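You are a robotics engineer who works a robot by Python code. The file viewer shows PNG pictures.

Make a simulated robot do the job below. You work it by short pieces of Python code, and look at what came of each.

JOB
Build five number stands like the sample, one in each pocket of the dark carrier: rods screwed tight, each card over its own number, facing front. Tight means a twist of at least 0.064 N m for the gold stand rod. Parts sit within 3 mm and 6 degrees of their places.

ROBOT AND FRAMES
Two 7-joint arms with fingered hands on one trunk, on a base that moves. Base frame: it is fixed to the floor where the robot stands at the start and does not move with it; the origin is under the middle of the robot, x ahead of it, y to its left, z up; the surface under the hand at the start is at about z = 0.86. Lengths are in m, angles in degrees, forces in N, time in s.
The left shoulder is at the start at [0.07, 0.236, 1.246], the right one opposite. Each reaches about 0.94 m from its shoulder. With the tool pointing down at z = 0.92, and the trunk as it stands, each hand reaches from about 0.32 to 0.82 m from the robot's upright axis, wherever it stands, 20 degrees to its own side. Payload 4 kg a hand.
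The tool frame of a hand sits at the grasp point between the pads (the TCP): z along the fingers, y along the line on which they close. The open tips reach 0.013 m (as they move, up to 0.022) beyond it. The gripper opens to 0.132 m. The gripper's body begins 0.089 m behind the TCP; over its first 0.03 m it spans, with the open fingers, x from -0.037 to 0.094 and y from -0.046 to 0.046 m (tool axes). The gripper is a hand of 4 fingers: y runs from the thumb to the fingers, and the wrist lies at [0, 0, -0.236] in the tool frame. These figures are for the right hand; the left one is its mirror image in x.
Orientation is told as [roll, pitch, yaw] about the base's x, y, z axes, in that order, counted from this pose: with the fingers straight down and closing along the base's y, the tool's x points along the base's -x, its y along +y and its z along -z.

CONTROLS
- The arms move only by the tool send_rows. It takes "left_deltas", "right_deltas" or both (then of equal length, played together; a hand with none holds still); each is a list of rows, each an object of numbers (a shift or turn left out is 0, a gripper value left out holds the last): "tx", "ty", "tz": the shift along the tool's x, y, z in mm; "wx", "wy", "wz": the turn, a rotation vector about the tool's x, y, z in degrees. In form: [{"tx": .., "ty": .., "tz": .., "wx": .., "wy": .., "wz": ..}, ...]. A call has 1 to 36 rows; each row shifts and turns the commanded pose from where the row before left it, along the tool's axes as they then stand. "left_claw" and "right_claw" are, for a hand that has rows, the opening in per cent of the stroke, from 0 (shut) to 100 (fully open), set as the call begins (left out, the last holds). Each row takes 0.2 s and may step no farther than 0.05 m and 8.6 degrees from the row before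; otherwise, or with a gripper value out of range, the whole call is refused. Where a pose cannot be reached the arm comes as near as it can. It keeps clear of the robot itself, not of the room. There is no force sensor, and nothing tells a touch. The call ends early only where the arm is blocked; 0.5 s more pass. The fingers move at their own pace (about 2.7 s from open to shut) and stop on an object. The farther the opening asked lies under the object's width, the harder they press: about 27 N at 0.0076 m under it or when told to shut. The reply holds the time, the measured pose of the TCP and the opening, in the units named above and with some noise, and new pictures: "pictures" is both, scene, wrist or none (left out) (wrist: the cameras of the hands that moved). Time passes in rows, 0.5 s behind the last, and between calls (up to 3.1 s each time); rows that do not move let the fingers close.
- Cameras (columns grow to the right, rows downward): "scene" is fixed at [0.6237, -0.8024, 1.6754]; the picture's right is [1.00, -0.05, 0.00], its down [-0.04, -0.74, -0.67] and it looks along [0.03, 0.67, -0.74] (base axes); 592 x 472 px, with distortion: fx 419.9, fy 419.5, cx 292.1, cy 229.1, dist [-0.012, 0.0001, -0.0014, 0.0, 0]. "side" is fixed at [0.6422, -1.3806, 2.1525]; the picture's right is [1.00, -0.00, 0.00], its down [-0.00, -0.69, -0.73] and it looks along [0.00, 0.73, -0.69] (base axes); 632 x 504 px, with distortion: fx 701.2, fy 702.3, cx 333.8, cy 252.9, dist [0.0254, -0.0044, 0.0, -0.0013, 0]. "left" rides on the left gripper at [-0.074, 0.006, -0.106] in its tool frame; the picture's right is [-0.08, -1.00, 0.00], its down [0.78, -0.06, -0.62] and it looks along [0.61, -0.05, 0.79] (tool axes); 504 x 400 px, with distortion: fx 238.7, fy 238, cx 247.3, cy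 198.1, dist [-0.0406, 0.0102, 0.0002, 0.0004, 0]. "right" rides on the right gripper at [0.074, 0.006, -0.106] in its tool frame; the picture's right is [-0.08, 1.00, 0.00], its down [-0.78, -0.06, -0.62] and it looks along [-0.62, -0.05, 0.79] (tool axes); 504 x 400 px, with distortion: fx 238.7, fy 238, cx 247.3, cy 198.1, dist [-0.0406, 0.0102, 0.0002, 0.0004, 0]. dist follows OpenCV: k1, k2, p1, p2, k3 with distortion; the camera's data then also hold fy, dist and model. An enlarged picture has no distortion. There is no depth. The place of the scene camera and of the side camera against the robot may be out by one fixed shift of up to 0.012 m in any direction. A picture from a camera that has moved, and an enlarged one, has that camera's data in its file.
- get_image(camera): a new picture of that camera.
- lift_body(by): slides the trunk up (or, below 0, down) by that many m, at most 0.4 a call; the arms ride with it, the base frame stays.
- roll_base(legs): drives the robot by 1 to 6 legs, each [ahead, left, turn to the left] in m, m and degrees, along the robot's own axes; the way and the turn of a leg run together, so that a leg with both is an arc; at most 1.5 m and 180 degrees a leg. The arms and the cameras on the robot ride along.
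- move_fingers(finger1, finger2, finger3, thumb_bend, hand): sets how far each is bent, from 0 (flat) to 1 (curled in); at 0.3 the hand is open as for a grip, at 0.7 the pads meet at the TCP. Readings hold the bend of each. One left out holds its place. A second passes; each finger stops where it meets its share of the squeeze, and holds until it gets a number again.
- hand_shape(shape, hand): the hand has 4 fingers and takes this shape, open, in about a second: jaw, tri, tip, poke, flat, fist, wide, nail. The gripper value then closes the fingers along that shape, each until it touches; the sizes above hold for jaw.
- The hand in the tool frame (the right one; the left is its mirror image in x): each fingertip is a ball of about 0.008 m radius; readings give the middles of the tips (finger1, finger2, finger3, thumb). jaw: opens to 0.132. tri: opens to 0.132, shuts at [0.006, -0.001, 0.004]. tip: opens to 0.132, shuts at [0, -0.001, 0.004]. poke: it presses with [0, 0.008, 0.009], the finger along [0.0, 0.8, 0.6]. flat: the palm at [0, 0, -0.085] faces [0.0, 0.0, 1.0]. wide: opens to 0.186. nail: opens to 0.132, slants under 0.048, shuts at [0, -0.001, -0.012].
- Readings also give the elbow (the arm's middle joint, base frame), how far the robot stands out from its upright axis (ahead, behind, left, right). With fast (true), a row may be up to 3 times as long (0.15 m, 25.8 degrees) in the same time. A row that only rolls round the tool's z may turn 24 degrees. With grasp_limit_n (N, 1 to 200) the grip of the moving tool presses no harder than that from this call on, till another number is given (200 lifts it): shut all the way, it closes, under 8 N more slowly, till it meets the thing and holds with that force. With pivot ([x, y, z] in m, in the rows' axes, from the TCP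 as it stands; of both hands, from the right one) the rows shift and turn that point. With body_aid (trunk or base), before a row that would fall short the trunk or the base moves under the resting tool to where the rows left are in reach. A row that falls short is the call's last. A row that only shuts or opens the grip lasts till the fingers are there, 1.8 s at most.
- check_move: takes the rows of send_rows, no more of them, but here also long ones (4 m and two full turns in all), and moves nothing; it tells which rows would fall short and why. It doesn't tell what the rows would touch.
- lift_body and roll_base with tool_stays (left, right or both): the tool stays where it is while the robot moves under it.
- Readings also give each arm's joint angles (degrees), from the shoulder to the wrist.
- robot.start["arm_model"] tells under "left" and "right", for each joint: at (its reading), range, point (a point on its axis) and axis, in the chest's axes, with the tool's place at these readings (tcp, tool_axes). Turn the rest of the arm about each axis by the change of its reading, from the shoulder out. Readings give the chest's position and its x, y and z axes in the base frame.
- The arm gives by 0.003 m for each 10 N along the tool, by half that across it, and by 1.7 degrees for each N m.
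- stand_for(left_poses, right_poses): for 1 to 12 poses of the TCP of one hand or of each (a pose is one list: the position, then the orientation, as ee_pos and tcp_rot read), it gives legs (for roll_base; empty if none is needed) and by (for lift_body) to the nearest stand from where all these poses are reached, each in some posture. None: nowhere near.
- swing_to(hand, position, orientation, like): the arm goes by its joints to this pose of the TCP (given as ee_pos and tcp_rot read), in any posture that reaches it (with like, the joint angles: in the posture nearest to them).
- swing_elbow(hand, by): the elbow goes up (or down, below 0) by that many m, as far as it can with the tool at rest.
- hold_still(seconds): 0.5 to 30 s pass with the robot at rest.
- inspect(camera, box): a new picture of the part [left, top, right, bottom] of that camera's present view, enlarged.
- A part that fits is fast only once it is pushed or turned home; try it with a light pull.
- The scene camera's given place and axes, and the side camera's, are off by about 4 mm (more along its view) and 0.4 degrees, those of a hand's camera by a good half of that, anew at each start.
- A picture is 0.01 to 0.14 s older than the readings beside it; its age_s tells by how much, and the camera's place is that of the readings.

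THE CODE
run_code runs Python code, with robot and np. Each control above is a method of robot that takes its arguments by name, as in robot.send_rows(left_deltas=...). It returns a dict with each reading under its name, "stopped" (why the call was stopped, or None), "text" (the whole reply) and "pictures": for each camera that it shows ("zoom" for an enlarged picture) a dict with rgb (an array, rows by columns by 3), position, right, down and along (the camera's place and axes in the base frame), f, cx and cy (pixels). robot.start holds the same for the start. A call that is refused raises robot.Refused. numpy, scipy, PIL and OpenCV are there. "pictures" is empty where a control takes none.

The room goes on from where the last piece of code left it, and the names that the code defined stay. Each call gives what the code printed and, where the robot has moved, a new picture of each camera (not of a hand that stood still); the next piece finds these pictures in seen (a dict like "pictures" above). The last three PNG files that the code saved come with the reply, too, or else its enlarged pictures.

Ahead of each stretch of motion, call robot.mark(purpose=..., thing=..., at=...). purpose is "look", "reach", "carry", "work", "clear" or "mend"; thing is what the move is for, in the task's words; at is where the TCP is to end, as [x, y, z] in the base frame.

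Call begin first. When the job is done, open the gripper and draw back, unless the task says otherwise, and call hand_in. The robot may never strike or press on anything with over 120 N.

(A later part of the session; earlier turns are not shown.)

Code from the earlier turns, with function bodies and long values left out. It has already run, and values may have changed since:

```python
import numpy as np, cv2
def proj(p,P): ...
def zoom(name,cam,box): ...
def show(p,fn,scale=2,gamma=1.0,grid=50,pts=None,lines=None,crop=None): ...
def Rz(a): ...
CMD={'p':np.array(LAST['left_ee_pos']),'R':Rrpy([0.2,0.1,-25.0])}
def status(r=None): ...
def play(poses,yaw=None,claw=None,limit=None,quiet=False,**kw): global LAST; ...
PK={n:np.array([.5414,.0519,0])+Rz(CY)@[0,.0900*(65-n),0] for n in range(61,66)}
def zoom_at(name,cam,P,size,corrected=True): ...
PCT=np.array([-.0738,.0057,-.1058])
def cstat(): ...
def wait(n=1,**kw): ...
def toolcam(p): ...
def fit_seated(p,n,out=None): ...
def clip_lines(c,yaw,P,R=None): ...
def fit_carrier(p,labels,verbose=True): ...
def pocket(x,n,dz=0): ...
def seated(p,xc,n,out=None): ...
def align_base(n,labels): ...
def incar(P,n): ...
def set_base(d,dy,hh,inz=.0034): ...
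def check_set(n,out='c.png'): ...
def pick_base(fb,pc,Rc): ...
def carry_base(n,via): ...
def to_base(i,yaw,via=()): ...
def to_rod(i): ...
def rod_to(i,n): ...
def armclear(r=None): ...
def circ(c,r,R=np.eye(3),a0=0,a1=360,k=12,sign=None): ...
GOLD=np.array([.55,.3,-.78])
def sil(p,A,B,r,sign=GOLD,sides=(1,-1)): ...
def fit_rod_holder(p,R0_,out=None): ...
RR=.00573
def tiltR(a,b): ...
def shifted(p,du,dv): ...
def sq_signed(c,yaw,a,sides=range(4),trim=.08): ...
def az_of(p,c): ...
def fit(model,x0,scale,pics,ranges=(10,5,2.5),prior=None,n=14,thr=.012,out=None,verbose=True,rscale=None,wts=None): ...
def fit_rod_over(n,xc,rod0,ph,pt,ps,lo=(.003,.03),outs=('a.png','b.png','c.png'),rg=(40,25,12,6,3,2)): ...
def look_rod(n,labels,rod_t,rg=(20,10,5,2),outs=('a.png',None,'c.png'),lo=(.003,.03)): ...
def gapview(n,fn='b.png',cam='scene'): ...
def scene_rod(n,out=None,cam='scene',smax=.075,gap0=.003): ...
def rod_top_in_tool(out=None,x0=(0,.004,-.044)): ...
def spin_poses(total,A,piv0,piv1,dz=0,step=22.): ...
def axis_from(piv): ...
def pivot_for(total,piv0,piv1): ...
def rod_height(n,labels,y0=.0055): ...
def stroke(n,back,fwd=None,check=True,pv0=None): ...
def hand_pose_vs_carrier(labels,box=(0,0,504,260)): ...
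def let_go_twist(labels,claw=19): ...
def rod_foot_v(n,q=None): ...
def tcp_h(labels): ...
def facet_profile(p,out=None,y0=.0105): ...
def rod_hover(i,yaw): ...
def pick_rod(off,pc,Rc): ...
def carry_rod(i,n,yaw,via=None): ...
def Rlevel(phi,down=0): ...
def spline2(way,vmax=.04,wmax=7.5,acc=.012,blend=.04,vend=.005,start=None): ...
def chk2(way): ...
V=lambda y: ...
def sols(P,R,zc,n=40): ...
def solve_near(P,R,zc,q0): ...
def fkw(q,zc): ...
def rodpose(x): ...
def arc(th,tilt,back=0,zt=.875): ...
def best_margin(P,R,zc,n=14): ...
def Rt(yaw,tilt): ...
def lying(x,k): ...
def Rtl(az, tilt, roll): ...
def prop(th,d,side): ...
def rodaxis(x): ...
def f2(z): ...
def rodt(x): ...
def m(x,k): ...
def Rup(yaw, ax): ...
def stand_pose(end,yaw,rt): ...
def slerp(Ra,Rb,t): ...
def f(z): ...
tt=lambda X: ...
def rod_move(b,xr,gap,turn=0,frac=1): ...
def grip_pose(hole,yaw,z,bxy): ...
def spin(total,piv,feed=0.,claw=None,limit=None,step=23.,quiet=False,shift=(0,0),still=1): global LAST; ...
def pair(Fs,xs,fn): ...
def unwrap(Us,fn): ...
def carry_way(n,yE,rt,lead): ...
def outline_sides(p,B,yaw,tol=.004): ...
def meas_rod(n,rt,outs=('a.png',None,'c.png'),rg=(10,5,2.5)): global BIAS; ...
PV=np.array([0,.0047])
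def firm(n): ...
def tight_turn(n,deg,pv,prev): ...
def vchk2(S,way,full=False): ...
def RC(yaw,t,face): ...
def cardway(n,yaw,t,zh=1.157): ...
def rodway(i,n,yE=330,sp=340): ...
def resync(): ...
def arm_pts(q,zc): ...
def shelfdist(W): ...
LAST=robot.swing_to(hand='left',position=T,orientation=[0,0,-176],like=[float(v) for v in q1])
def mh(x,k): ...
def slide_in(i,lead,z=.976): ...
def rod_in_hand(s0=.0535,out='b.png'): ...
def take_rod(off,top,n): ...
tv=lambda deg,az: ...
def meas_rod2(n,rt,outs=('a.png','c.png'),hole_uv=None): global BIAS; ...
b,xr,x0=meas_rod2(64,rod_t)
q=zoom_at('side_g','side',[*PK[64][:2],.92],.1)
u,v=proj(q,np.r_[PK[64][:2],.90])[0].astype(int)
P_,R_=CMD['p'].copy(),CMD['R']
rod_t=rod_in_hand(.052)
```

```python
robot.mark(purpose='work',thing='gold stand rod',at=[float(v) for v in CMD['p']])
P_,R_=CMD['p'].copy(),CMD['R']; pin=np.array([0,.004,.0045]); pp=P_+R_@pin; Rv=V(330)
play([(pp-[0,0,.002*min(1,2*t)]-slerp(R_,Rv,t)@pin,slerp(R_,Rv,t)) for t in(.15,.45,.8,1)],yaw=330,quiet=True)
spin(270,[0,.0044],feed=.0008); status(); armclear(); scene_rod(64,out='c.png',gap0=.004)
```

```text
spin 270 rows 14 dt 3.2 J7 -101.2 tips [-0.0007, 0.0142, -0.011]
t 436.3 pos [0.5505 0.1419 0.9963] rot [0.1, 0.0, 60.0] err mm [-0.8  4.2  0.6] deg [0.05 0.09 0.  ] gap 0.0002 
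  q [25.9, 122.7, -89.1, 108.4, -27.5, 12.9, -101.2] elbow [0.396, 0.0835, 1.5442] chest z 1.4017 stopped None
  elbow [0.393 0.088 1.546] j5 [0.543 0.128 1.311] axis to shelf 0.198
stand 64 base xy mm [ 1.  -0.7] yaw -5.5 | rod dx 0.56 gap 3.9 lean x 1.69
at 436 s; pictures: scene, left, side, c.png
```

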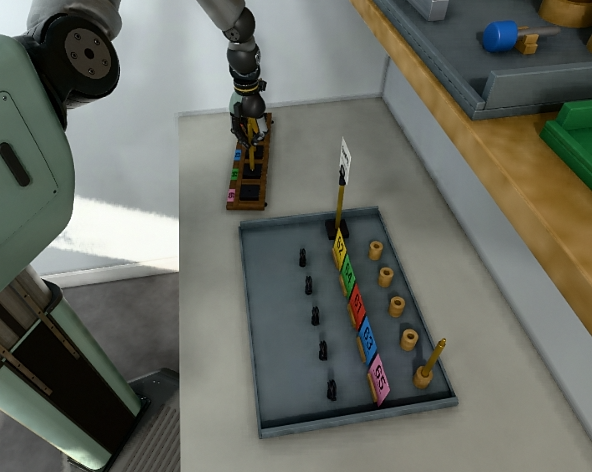

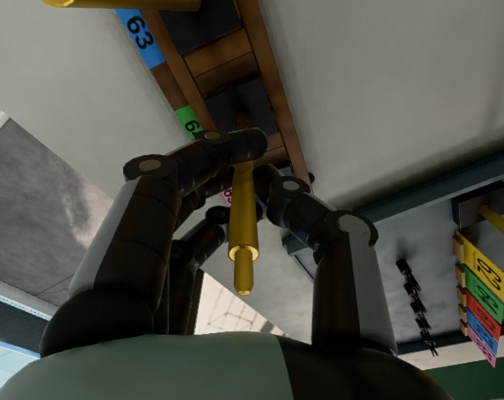

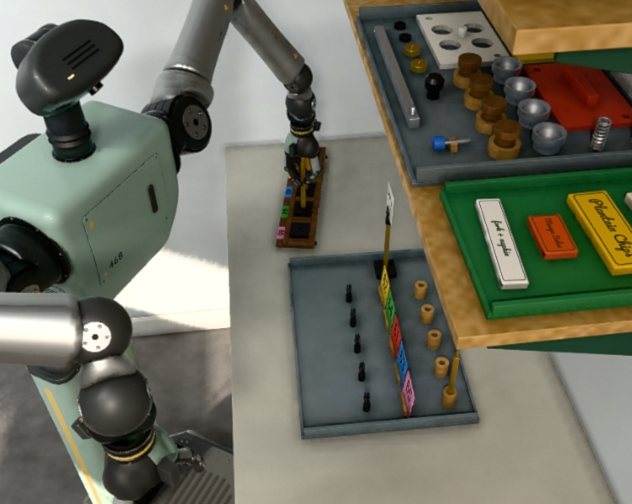

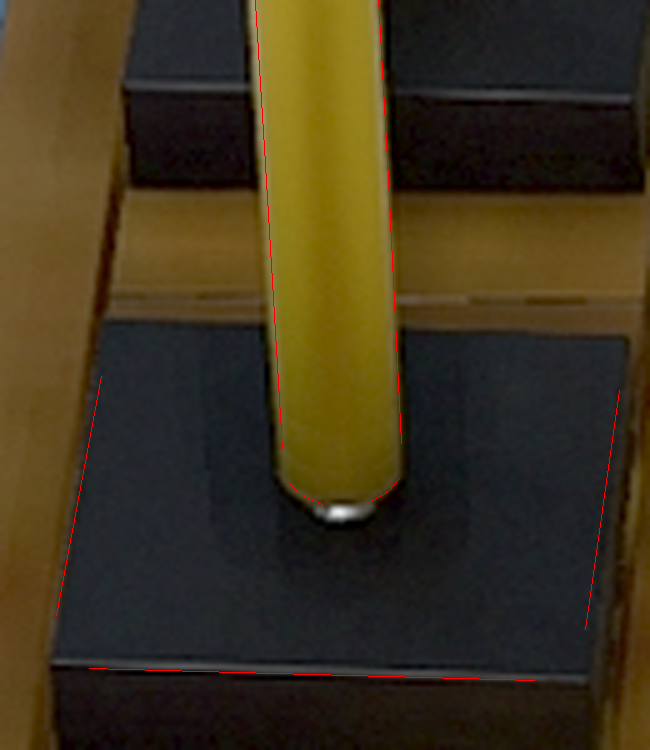

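```python
s=V(-40).T@np.array([-.0018,-.001,0])
spin(100,[0,.0044],feed=.0003,shift=s[:2]); status(); armclear(); scene_rod(64,out='c.png',gap0=.004)
```

```text
spin 100 rows 6 dt 2.2 J7 -173.0 tips [-0.0007, 0.0142, -0.0107]
t 438.5 pos [0.5439 0.1368 0.9968] rot [0.1, -0.2, -40.2] err mm [1.1 1.3 1.4] deg [-0.05 -0.22 -0.2 ] gap 0.0002 
  q [-52.3, 131.9, -73.1, 109.2, 39.6, 9.5, -173.0] elbow [0.6003, -0.0458, 1.5189] chest z 1.399 stopped None
  elbow [ 0.601 -0.043  1.519] j5 [0.529 0.133 1.311] axis to shelf 0.074
stand 64 base xy mm [-0.1 -3.1] yaw -4.2 | rod dx 0.03 gap 4.11 lean x -0.13
at 438 s; pictures: scene, left, side, c.png
```

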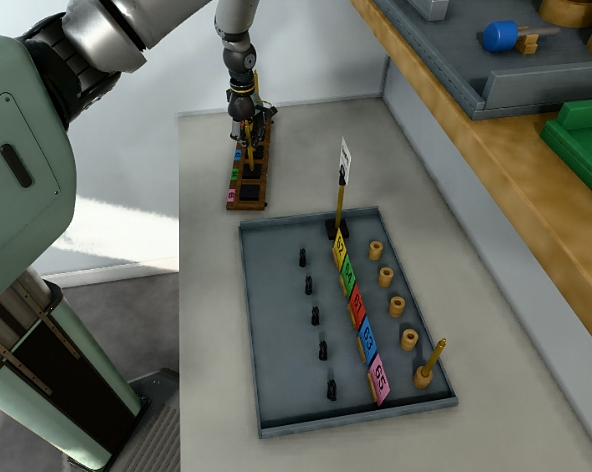

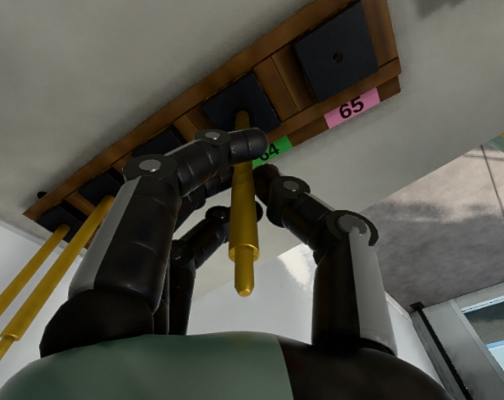

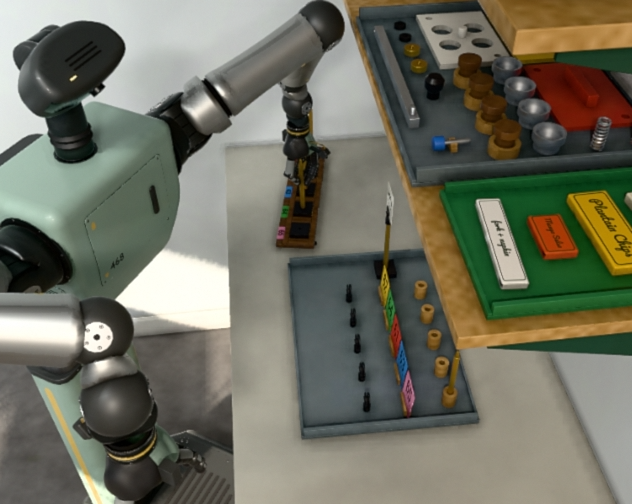

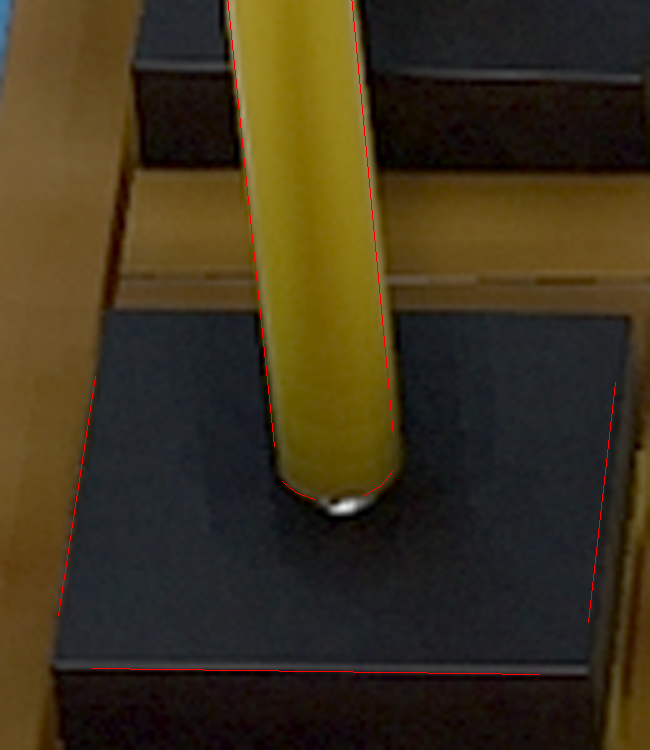

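```python
for tot in (380,395,410,425):
    n=int(np.ceil(tot/22)); t=robot.check_move(left_deltas=[dict(wz=-tot/n)]*n)['text'].split('\nleft fingertips')[0]; print(tot,t[:200])
print([ (j['range']) for j in robot.start['arm_model']['left']['joints']] if 'joints' in robot.start['arm_model']['left'] else robot.start['arm_model']['left'])
```

```text
380 every row is in reach
395 every row is in reach
410 left hand would fall short: row 19 (row 19: joint 5, 7 at its end (1 is at the shoulder); short by 0.001 m and 14.0 degrees; another posture of the arm reaches the last pose; with body_aid the robot l
425 left hand would fall short: row 19, 20 (row 19: joint 5, 7 at its end (1 is at the shoulder); short by 0.002 m and 7.0 degrees; another posture of the arm reaches the last pose; with body_aid the robo
{'at': [124.59, 22.53, -102.0, 104.87, -83.68, 31.08, -99.32], 'range': [[-66.0, 170.0], [-23.0, 147.0], [-147.0, 147.0], [2.0, 144.0], [-84.0, 84.0], [-115.0, 115.0], [-172.0, 172.0]], 'point': [[0.0662, 0.1635, 0.0003], [0.0662, 0.2367, 0.0002], [0.1452, 0.2767, 0.0551], [0.3431, 0.3417, 0.1844], [0.4305, 0.0738, 0.1748], [0.4708, 0.0803, 0.1078], [0.471, 0.0803, 0.0528]], 'axis': [[0.0, -1.0, 0.001], [-0.5702, 0.0008, 0.8215], [-0.7588, -0.3838, -0.5263], [0.4923, 0.1911, -0.8492], [-0.8428, -0.139, -0.5199], [-0.1619, 0.9868, -0.0014], [-0.0045, 0.0007, 1.0]], 'slides': [False, False, False, False, False, False, False], 'tcp': [0.4719, 0.0802, -0.1286], 'tool_axes': [[-1.0, 0.0001, -0.0045], [0.0001, 1.0, -0.0007], [0.0045, -0.0007, -1.0]]}
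at 438 s; pictures: scene, side
```

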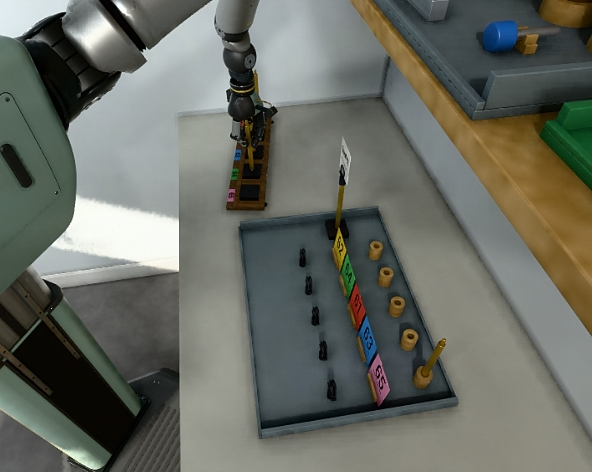

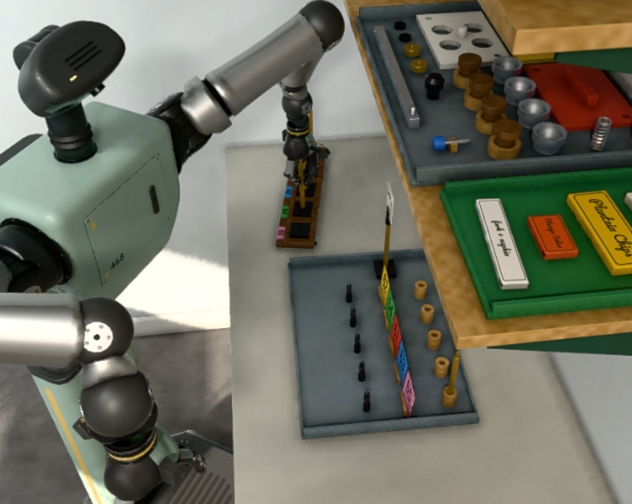

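```python
spin(-372,PV,feed=-.0005,claw=19,limit=27); status(); armclear()
spin(305,PV,feed=.0013,claw=2); status(); armclear(); scene_rod(64,out='c.png',gap0=.003)
```

```text
spin -372 rows 19 dt 5.2 J7 172.8 tips [0.0201, 0.0217, -0.0218]
t 443.7 pos [0.5427 0.139  0.9957] rot [0.1, -0.1, -28.0] err mm [-0.9  4.  -0.2] deg [ 0.04 -0.14  0.  ] gap 0.0257 
  q [20.3, 123.6, -88.7, 110.2, -21.8, 12.6, 172.8] elbow [0.4024, 0.0777, 1.5554] chest z 1.4013 stopped None
  elbow [0.404 0.081 1.557] j5 [0.533 0.125 1.31 ] axis to shelf 0.198
spin 305 rows 16 dt 4.7 J7 -110.9 tips [0.0063, 0.0164, -0.0079]
t 448.4 pos [0.5467 0.1391 0.9954] rot [0.0, 0.0, 26.6] err mm [-1.3  4.2  0.8] deg [-0.   0.  -0.4] gap 0.0044 
  q [-38.7, 129.2, -73.5, 109.2, 26.0, 12.4, -110.9] elbow [0.5644, -0.0179, 1.549] chest z 1.4002 stopped None
  elbow [ 0.565 -0.016  1.548] j5 [0.532 0.13  1.308] axis to shelf 0.106
stand 64 base xy mm [-0.8 -1.3] yaw -5.3 | rod dx 0.74 gap 2.42 lean x 0.2
at 448 s; pictures: scene, left, side, c.png
```

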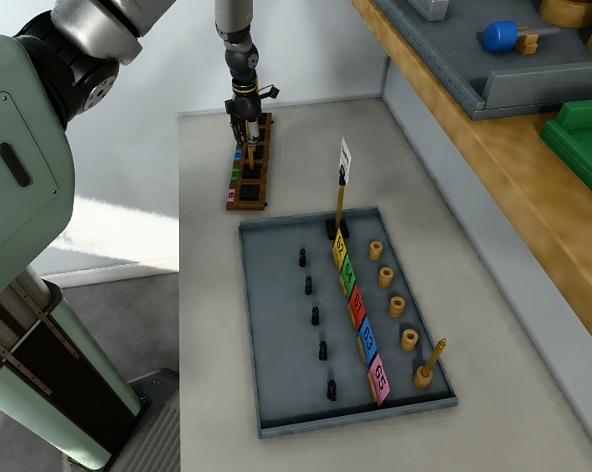

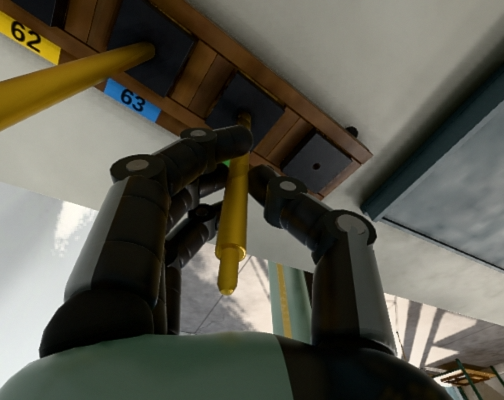

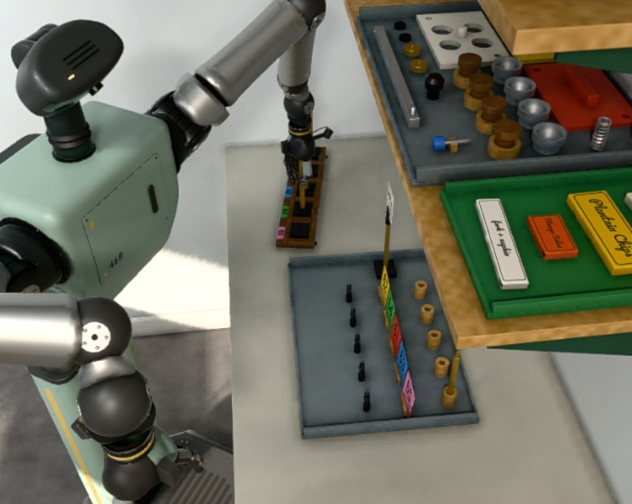

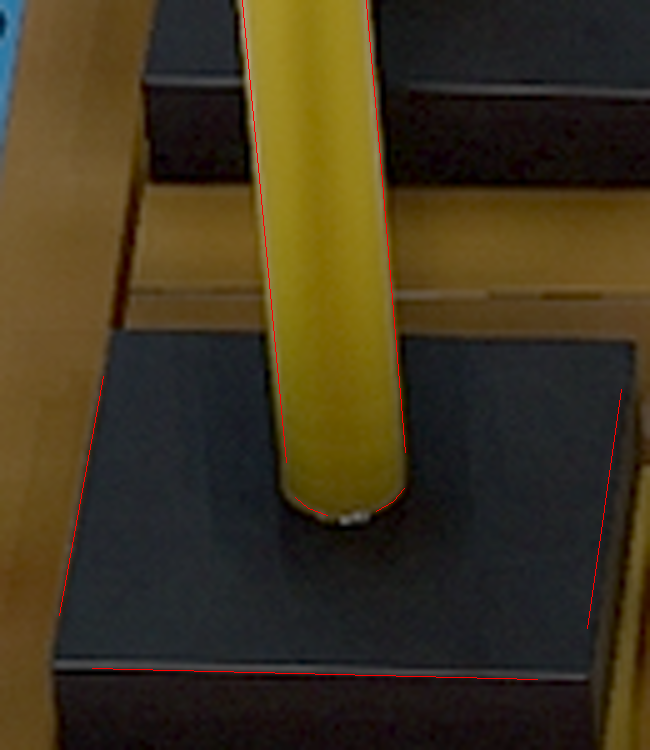

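```python
s=V(CMD['yaw']+303).T@np.array([.001,-.0018,0])
spin(-303,PV,feed=-.0005,claw=19,shift=s[:2]); armclear(); print(LAST['left_joint angles'])
print('top',rod_top_in_tool(x0=(0,.004,-.044)))
spin(300,PV,feed=.0013,claw=2); status(); armclear(); scene_rod(64,out='c.png',gap0=.002); print('top',rod_top_in_tool(x0=(0,.004,-.044)))
```

```text
spin -303 rows 16 dt 4.6 J7 170.6 tips [0.0205, 0.0209, -0.0239]
  elbow [0.401 0.083 1.552] j5 [0.535 0.124 1.307] axis to shelf 0.2
[21.8, 123.2, -88.9, 110.2, -23.3, 12.1, 170.6]
top [-0.0001  0.0073 -0.0456 -0.0932]
spin 300 rows 16 dt 4.9 J7 -108.2 tips [0.0092, 0.0075, -0.0111]
t 457.9 pos [0.5481 0.1367 0.9944] rot [-0.1, -0.1, 29.5] err mm [-1.1  3.4  0.6] deg [-0.04 -0.14 -0.5 ] gap 0.0014 
  q [-37.5, 129.3, -73.4, 109.6, 24.9, 12.4, -108.2] elbow [0.5655, -0.0179, 1.5484] chest z 1.3993 stopped None
  elbow [ 0.564 -0.015  1.549] j5 [0.535 0.126 1.308] axis to shelf 0.108
stand 64 base xy mm [-1.2 -3.5] yaw -2.9 | rod dx 0.13 gap 4.46 lean x -3.04
top [ 0.0011 -0.0008 -0.0417  2.6156]
at 458 s; pictures: scene, left, side, c.png
```

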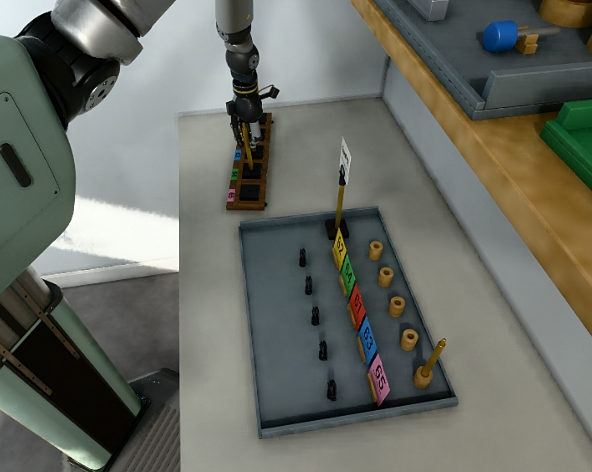

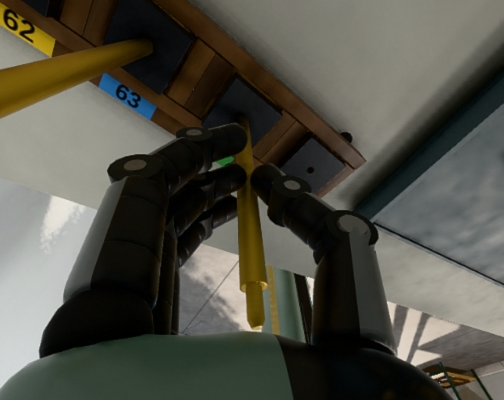

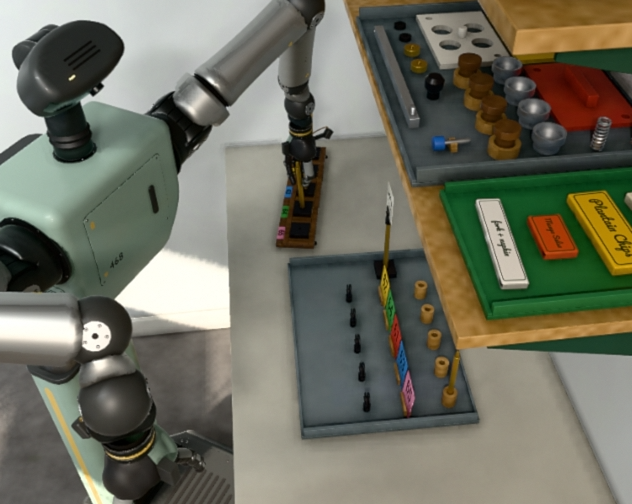

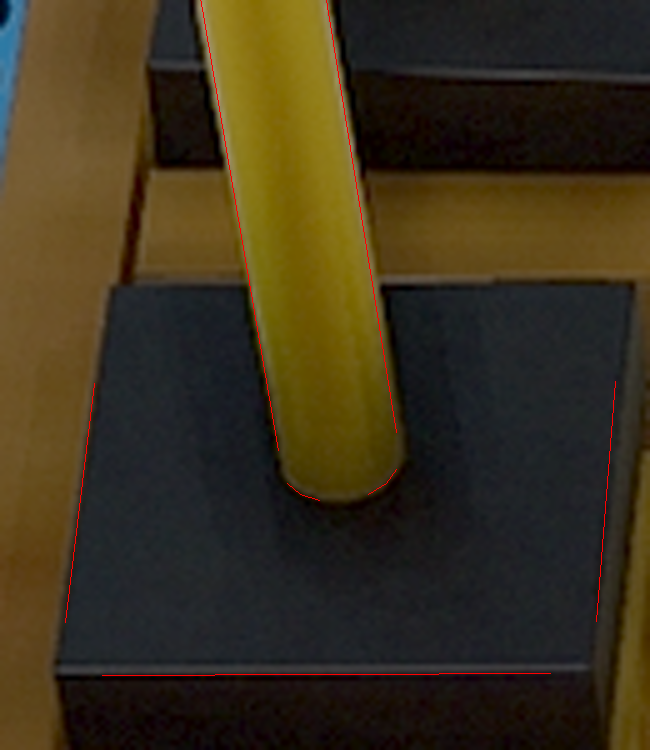

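```python
print(LAST['left_fingertips'])
p=zoom('lw','left',[150,70,360,340]); show(p,'a.png',scale=1.6,gamma=.6,grid=0)
q=zoom_at('side_g','side',[*PK[64][:2],.97],.25); show(q,'b.png',scale=1.6,gamma=.6,grid=0)
q=zoom_at('sc_g','scene',[*PK[64][:2],.97],.25); show(q,'c.png',scale=1.6,gamma=.6,grid=0)
```

```text
[[-0.0231, 0.0092, 0.0049], [0.0002, 0.0075, 0.0053], [0.0226, 0.0084, 0.0059], [0.0003, -0.0111, 0.0041]]
at 458 s; pictures: a.png, b.png, c.png
```

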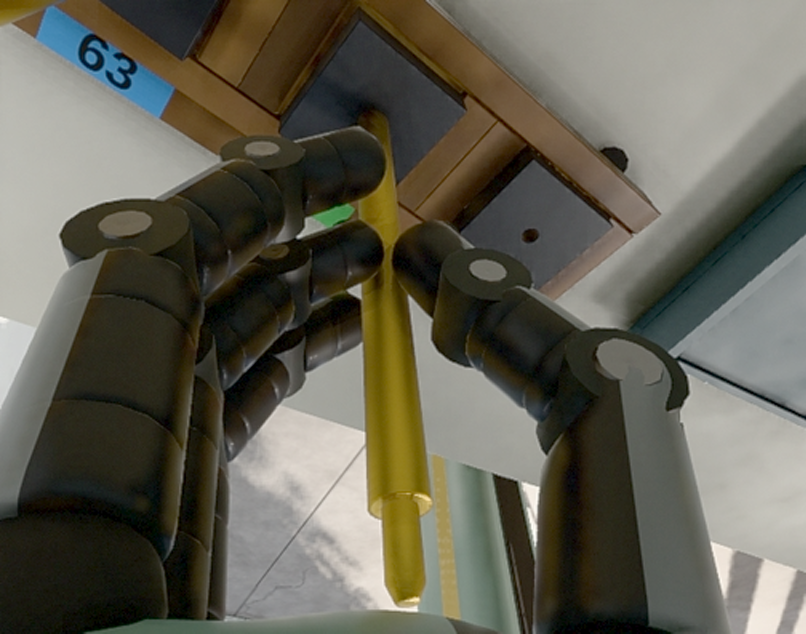

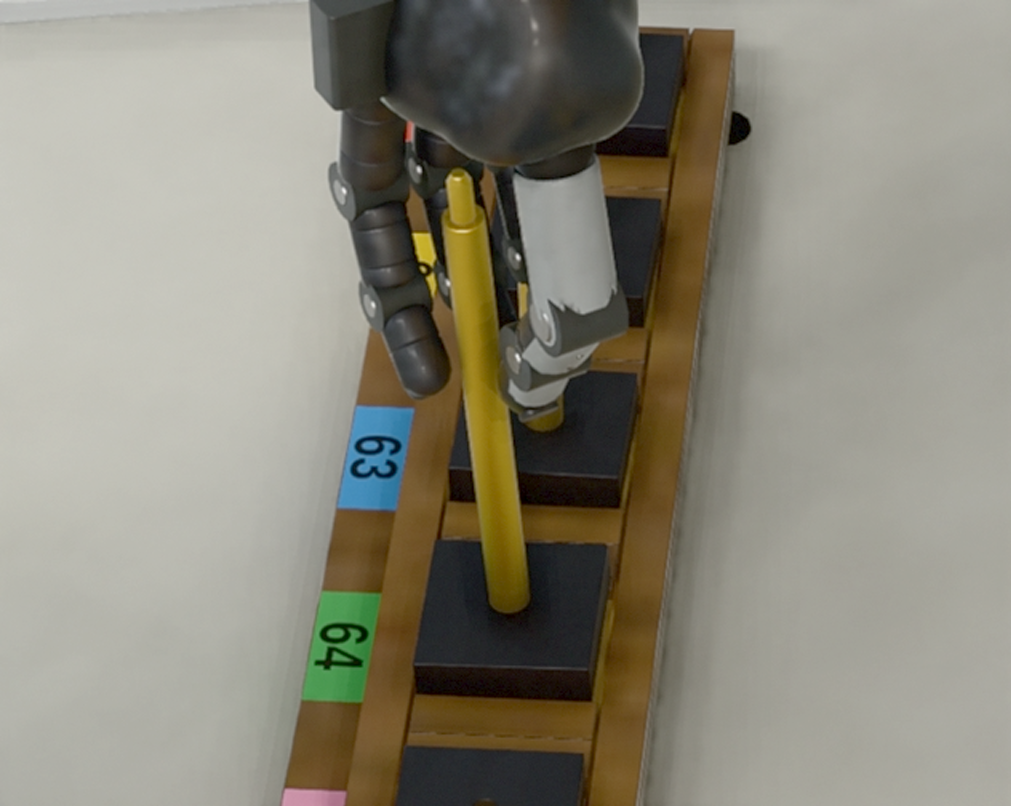

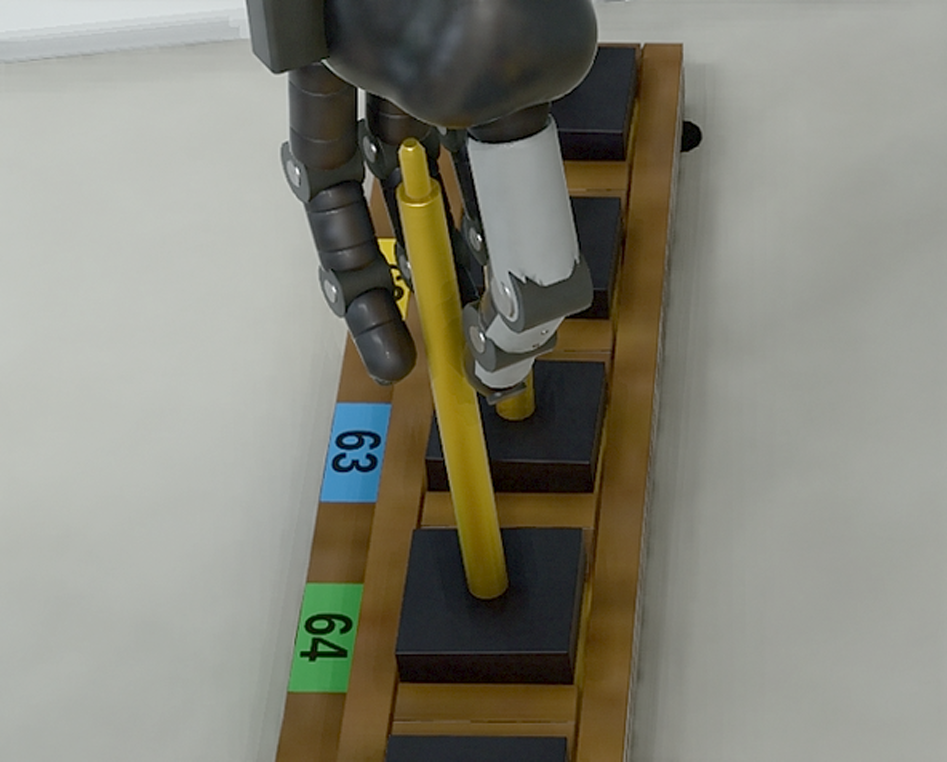

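```python
robot.mark(purpose='mend',thing='gold stand rod',at=[float(v) for v in CMD['p']])
wait(1,claw=21); print(LAST['left_fingertips'])
scene_rod(64,out='c.png',gap0=.002); top=rod_top_in_tool(out='b.png',x0=(0,.004,-.046)); print('top',top)
rod_t=rod_in_hand(.051,out='a.png'); print(rod_t)
```

```text
t 459.0 pos [0.5482 0.1369 0.9944] rot [-0.1, 0.0, 29.9] err mm [-1.   3.6  0.6] deg [-0.09 -0.05 -0.1 ] gap 0.0282 
  q [-37.5, 129.3, -73.4, 109.5, 24.9, 12.6, -108.0] elbow [0.5627, -0.0208, 1.5505] chest z 1.3993 stopped None
[[-0.0235, 0.0221, 0.0048], [-0.0007, 0.0226, 0.0049], [0.0225, 0.0204, 0.0051], [0.0002, -0.0248, 0.0041]]
stand 64 base xy mm [-0.5 -2.4] yaw -4.4 | rod dx 0.84 gap 2.75 lean x -0.01
top [-0.0004  0.0065 -0.049  -0.0941]
pinch x,y [0.3 6.6] to shoulder 52.5 lean [ 0.1 -0.1]
(array([0.0001, 0.0068, 0.102 ]), array([ 0.0016, -0.0022, -1.    ]))
at 459 s; pictures: scene, left, side, c.png, b.png, a.png
```

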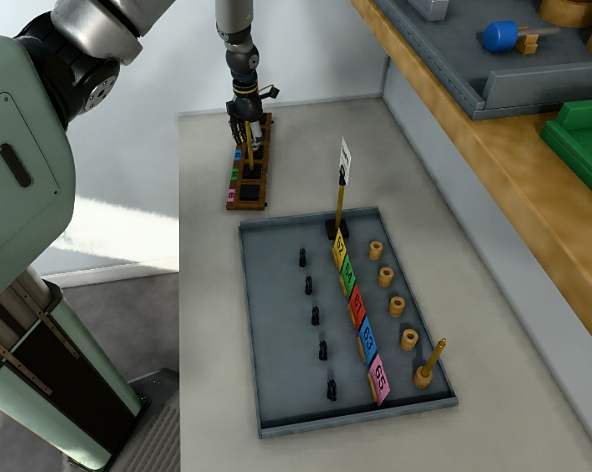

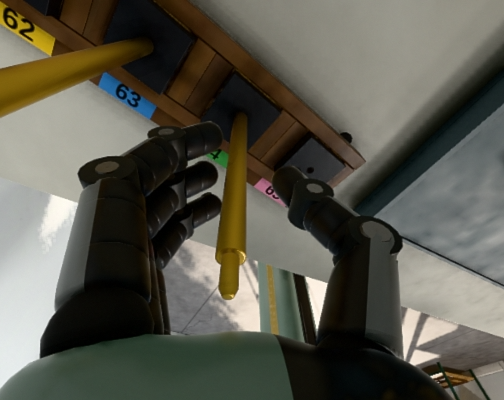

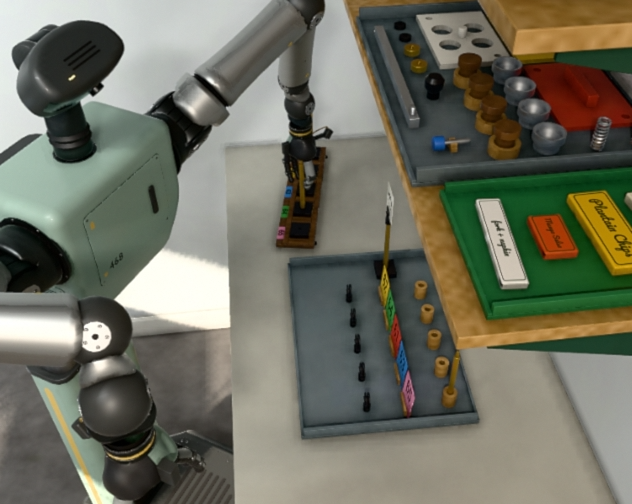

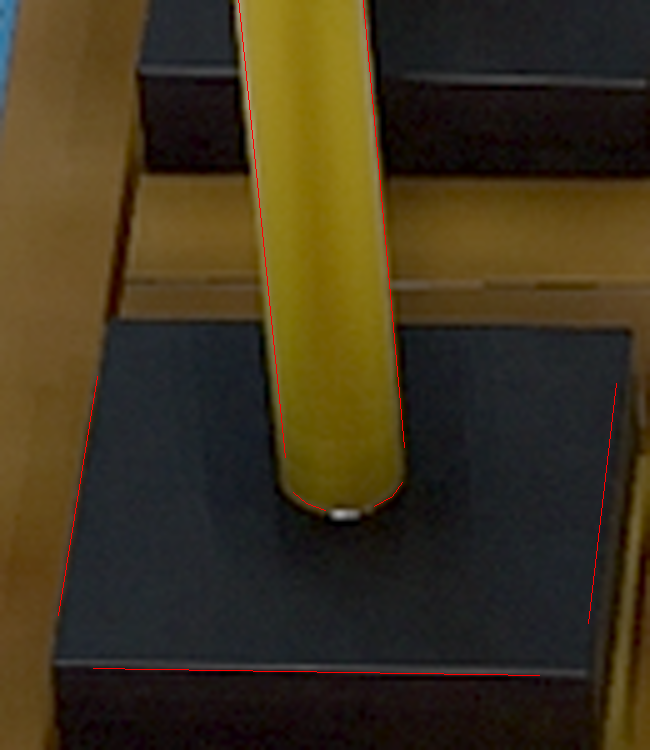

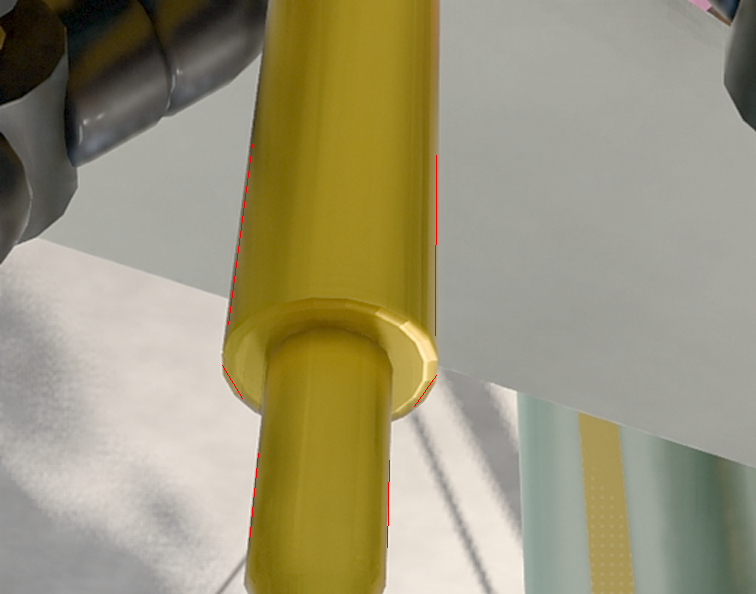

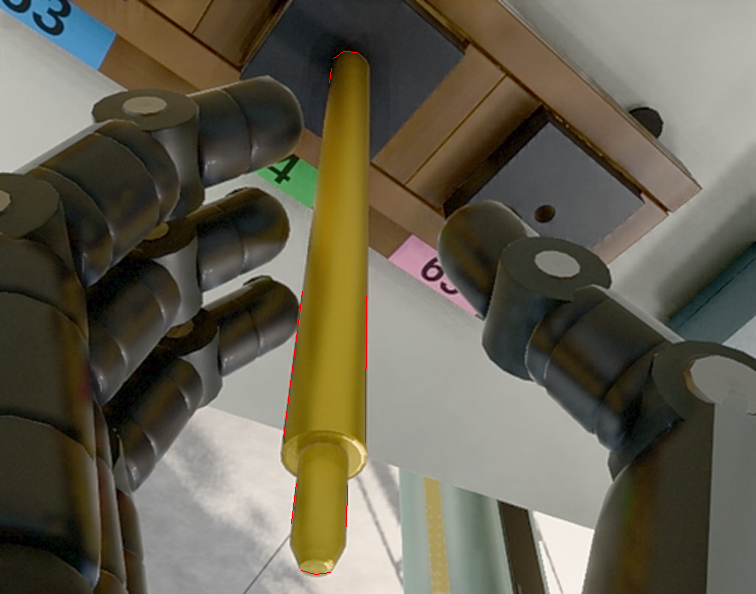

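```python
s=V(CMD['yaw']+150).T@np.array([0,.0023,0])
spin(-150,PV,feed=-.0005,shift=s[:2]); status()
top=rod_top_in_tool(out='b.png',x0=(0,.004,-.046)); print('top',top)
def rod_free(out='a.png'):
    pl=zoom('lw','left',[120,95,380,305]); q=toolcam(pl)
    def m(x,k):
        a=np.array([0,0,-1.]); o=np.array([x[0],x[1],.0045])+a*x[2]; at=lambda s:o+a*(s-.15)
        v=PCT-o; v-=a*(v@a); v/=np.linalg.norm(v); Rr=np.c_[v,np.cross(a,v),a]
        return q,sil(q,at(.002),at(.03),RR)+sil(q,at(.115),at(.148),RR)+sil(q,at(.155),at(.161),.0034)+circ(at(.0002),RR,Rr,-60,60,3,GOLD)+circ(at(.1662),.0021,Rr,130,230,2,GOLD)
    x=fit(m,[0,.0047,.051],[.001]*3,[pl],ranges=(22,12,5,2),prior=[.01,.01,.01],n=8,out=out,verbose=False)
    print('yaw',CMD['yaw'],'rod axis in tool mm',(x*1000).round(1),'base-frame offset from pivot',(CMD['R']@[x[0]-PV[0],x[1]-PV[1],0]*1000).round(1)); return x
x=rod_free()
```

```text
spin -150 rows 8 dt 2.1 J7 30.4 tips [0.0221, 0.0225, -0.0248]
t 461.1 pos [0.5458 0.1477 0.9957] rot [0.1, 0.0, -179.9] err mm [-1.   3.4  1.4] deg [-0.1 -0.   0.1] gap 0.0278 
  q [-7.9, 124.5, -80.8, 108.6, 0.4, 15.6, 30.4] elbow [0.4803, 0.0386, 1.5661] chest z 1.4002 stopped None
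top [ 0.0017  0.0066 -0.0465  0.0787]
yaw 180 rod axis in tool mm [ 2.7  6.6 50.8] base-frame offset from pivot [ 2.7 -1.9 -0. ]
at 461 s; pictures: scene, left, side, b.png, a.png
```

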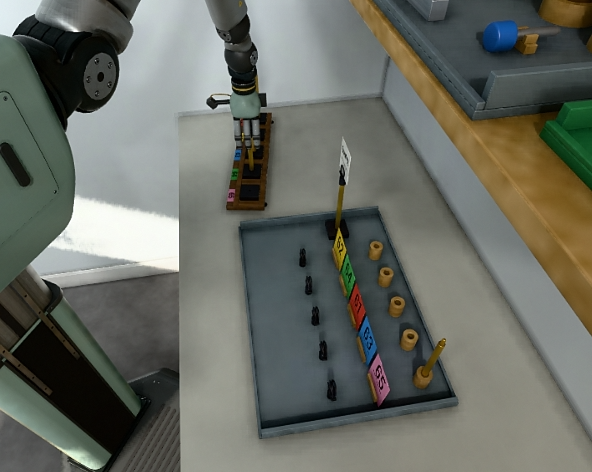

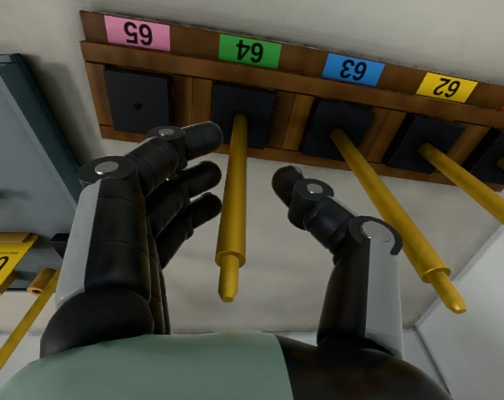

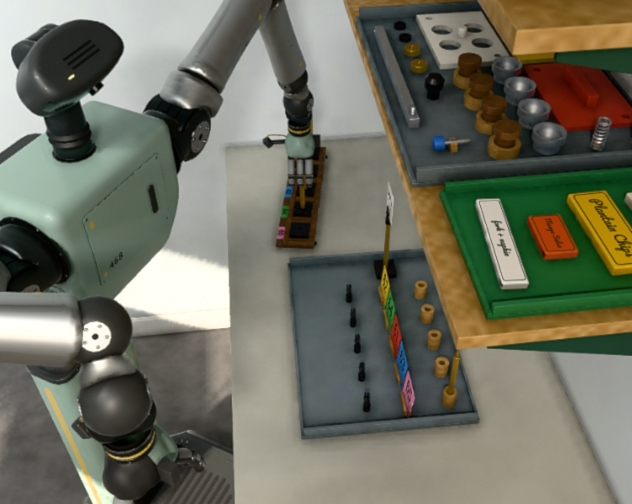

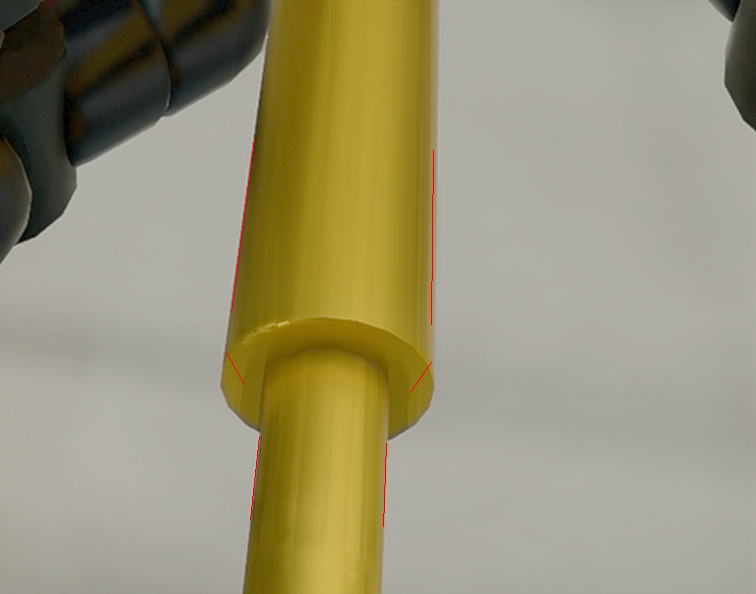

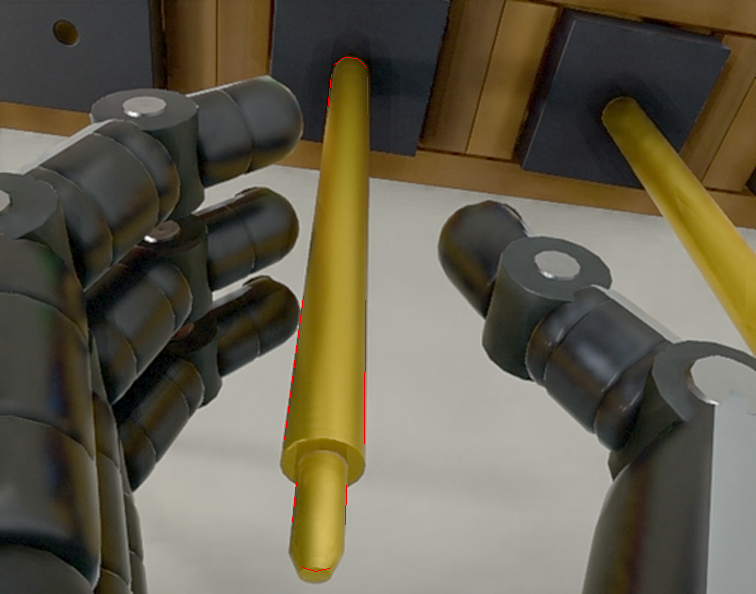

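```python
s=V(CMD['yaw']+145).T@np.array([.0013,-.0008,0])
spin(-145,PV,shift=s[:2]); status(); x=rod_free(); top=rod_top_in_tool(out='b.png',x0=(x[0],x[1],-.047)); print('top',top); armclear()
```

```text
spin -145 rows 8 dt 1.9 J7 165.9 tips [0.0221, 0.0225, -0.0248]
t 463.0 pos [0.5462 0.1402 0.9954] rot [-0.1, 0.0, -35.0] err mm [0.7 5.2 1.1] deg [-0.08  0.06  0.  ] gap 0.0278 
  q [20.2, 123.3, -88.3, 109.7, -22.1, 13.0, 165.9] elbow [0.4085, 0.0789, 1.554] chest z 1.4002 stopped None
yaw 325 rod axis in tool mm [ 2.   3.8 49.7] base-frame offset from pivot [-2.1  0.4 -0. ]
top [ 0.0009  0.0038 -0.0485  0.0275]
  elbow [0.405 0.079 1.554] j5 [0.536 0.124 1.308] axis to shelf 0.197
at 463 s; pictures: scene, left, side, a.png, b.png
```

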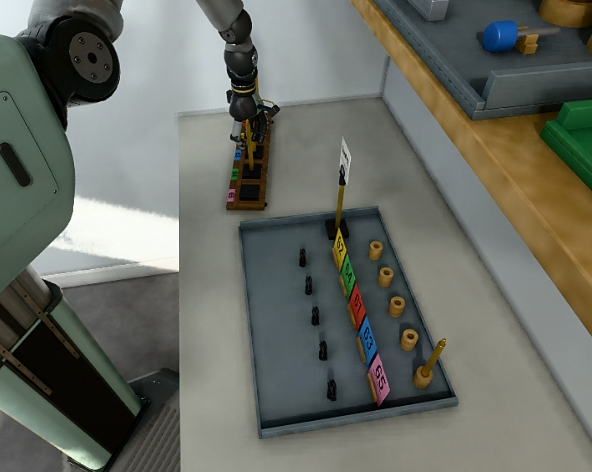

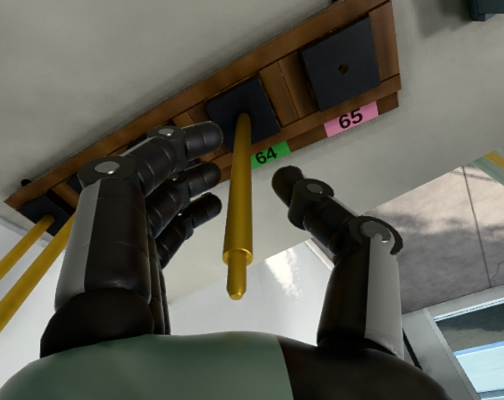

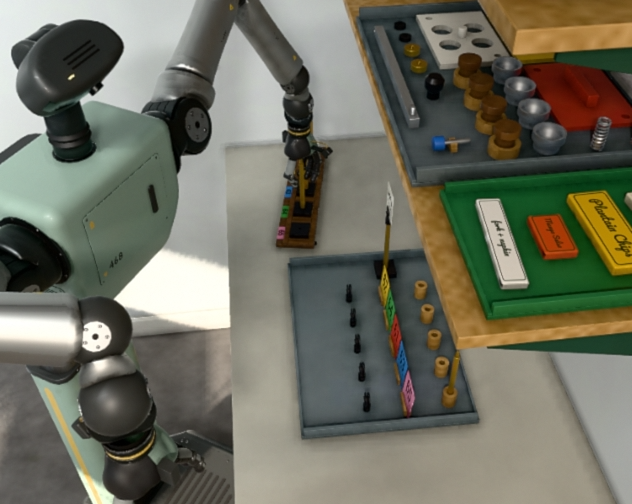

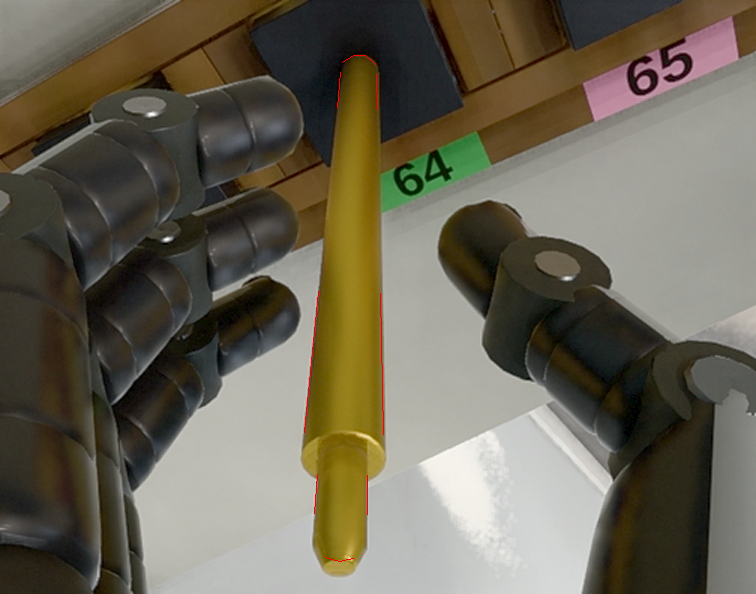

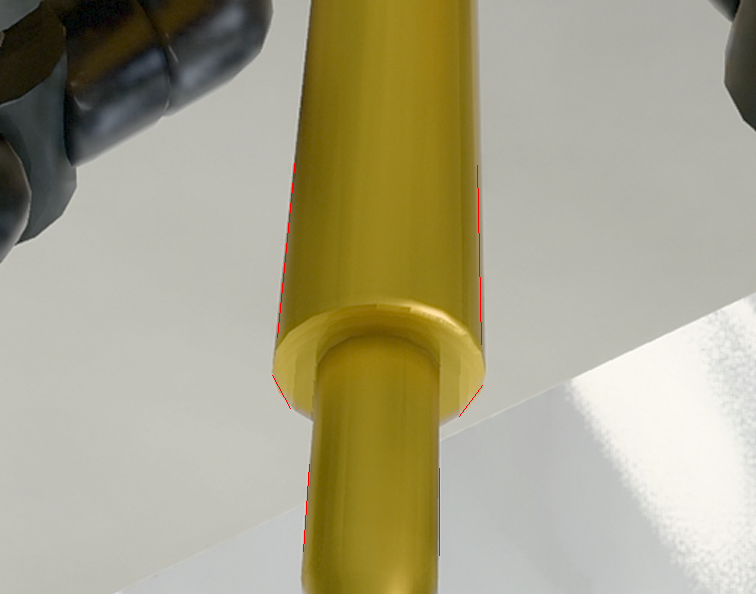

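```python
robot.mark(purpose='work',thing='gold stand rod',at=[float(v) for v in CMD['p']])
P=CMD['p']+CMD['R']@[.001,-.0003,0]; play([(P,CMD['R'])],claw=2,quiet=True); print(LAST['left_fingertips']); print('top',rod_top_in_tool(x0=(0,.004,-.048)))
spin(295,PV,feed=.0013); status(); armclear(); scene_rod(64,out='c.png',gap0=.002); print('top',rod_top_in_tool(x0=(0,.004,-.048)))
```

```text
[[-0.023, 0.0165, 0.0045], [-0.0002, 0.0163, 0.0062], [0.023, 0.0155, 0.0058], [0.0002, -0.019, 0.0029]]
top [-0.0003  0.0028 -0.0493 -0.4044]
spin 295 rows 15 dt 3.9 J7 -108.3 tips [0.0046, 0.0146, -0.0115]
t 467.6 pos [0.548  0.1393 0.9938] rot [-0.1, -0.2, 29.5] err mm [-1.5  4.2  0.8] deg [ 0.01 -0.22 -0.5 ] gap 0.0035 
  q [-37.8, 128.9, -73.3, 109.2, 25.0, 12.3, -108.3] elbow [0.5626, -0.0147, 1.5496] chest z 1.4005 stopped None
  elbow [ 0.563 -0.015  1.548] j5 [0.533 0.127 1.307] axis to shelf 0.108
stand 64 base xy mm [-0.2 -2.1] yaw -5.5 | rod dx 0.23 gap 1.9 lean x 0.84
top [-0.0006  0.0036 -0.0492 -0.15  ]
at 468 s; pictures: scene, left, side, c.png
```

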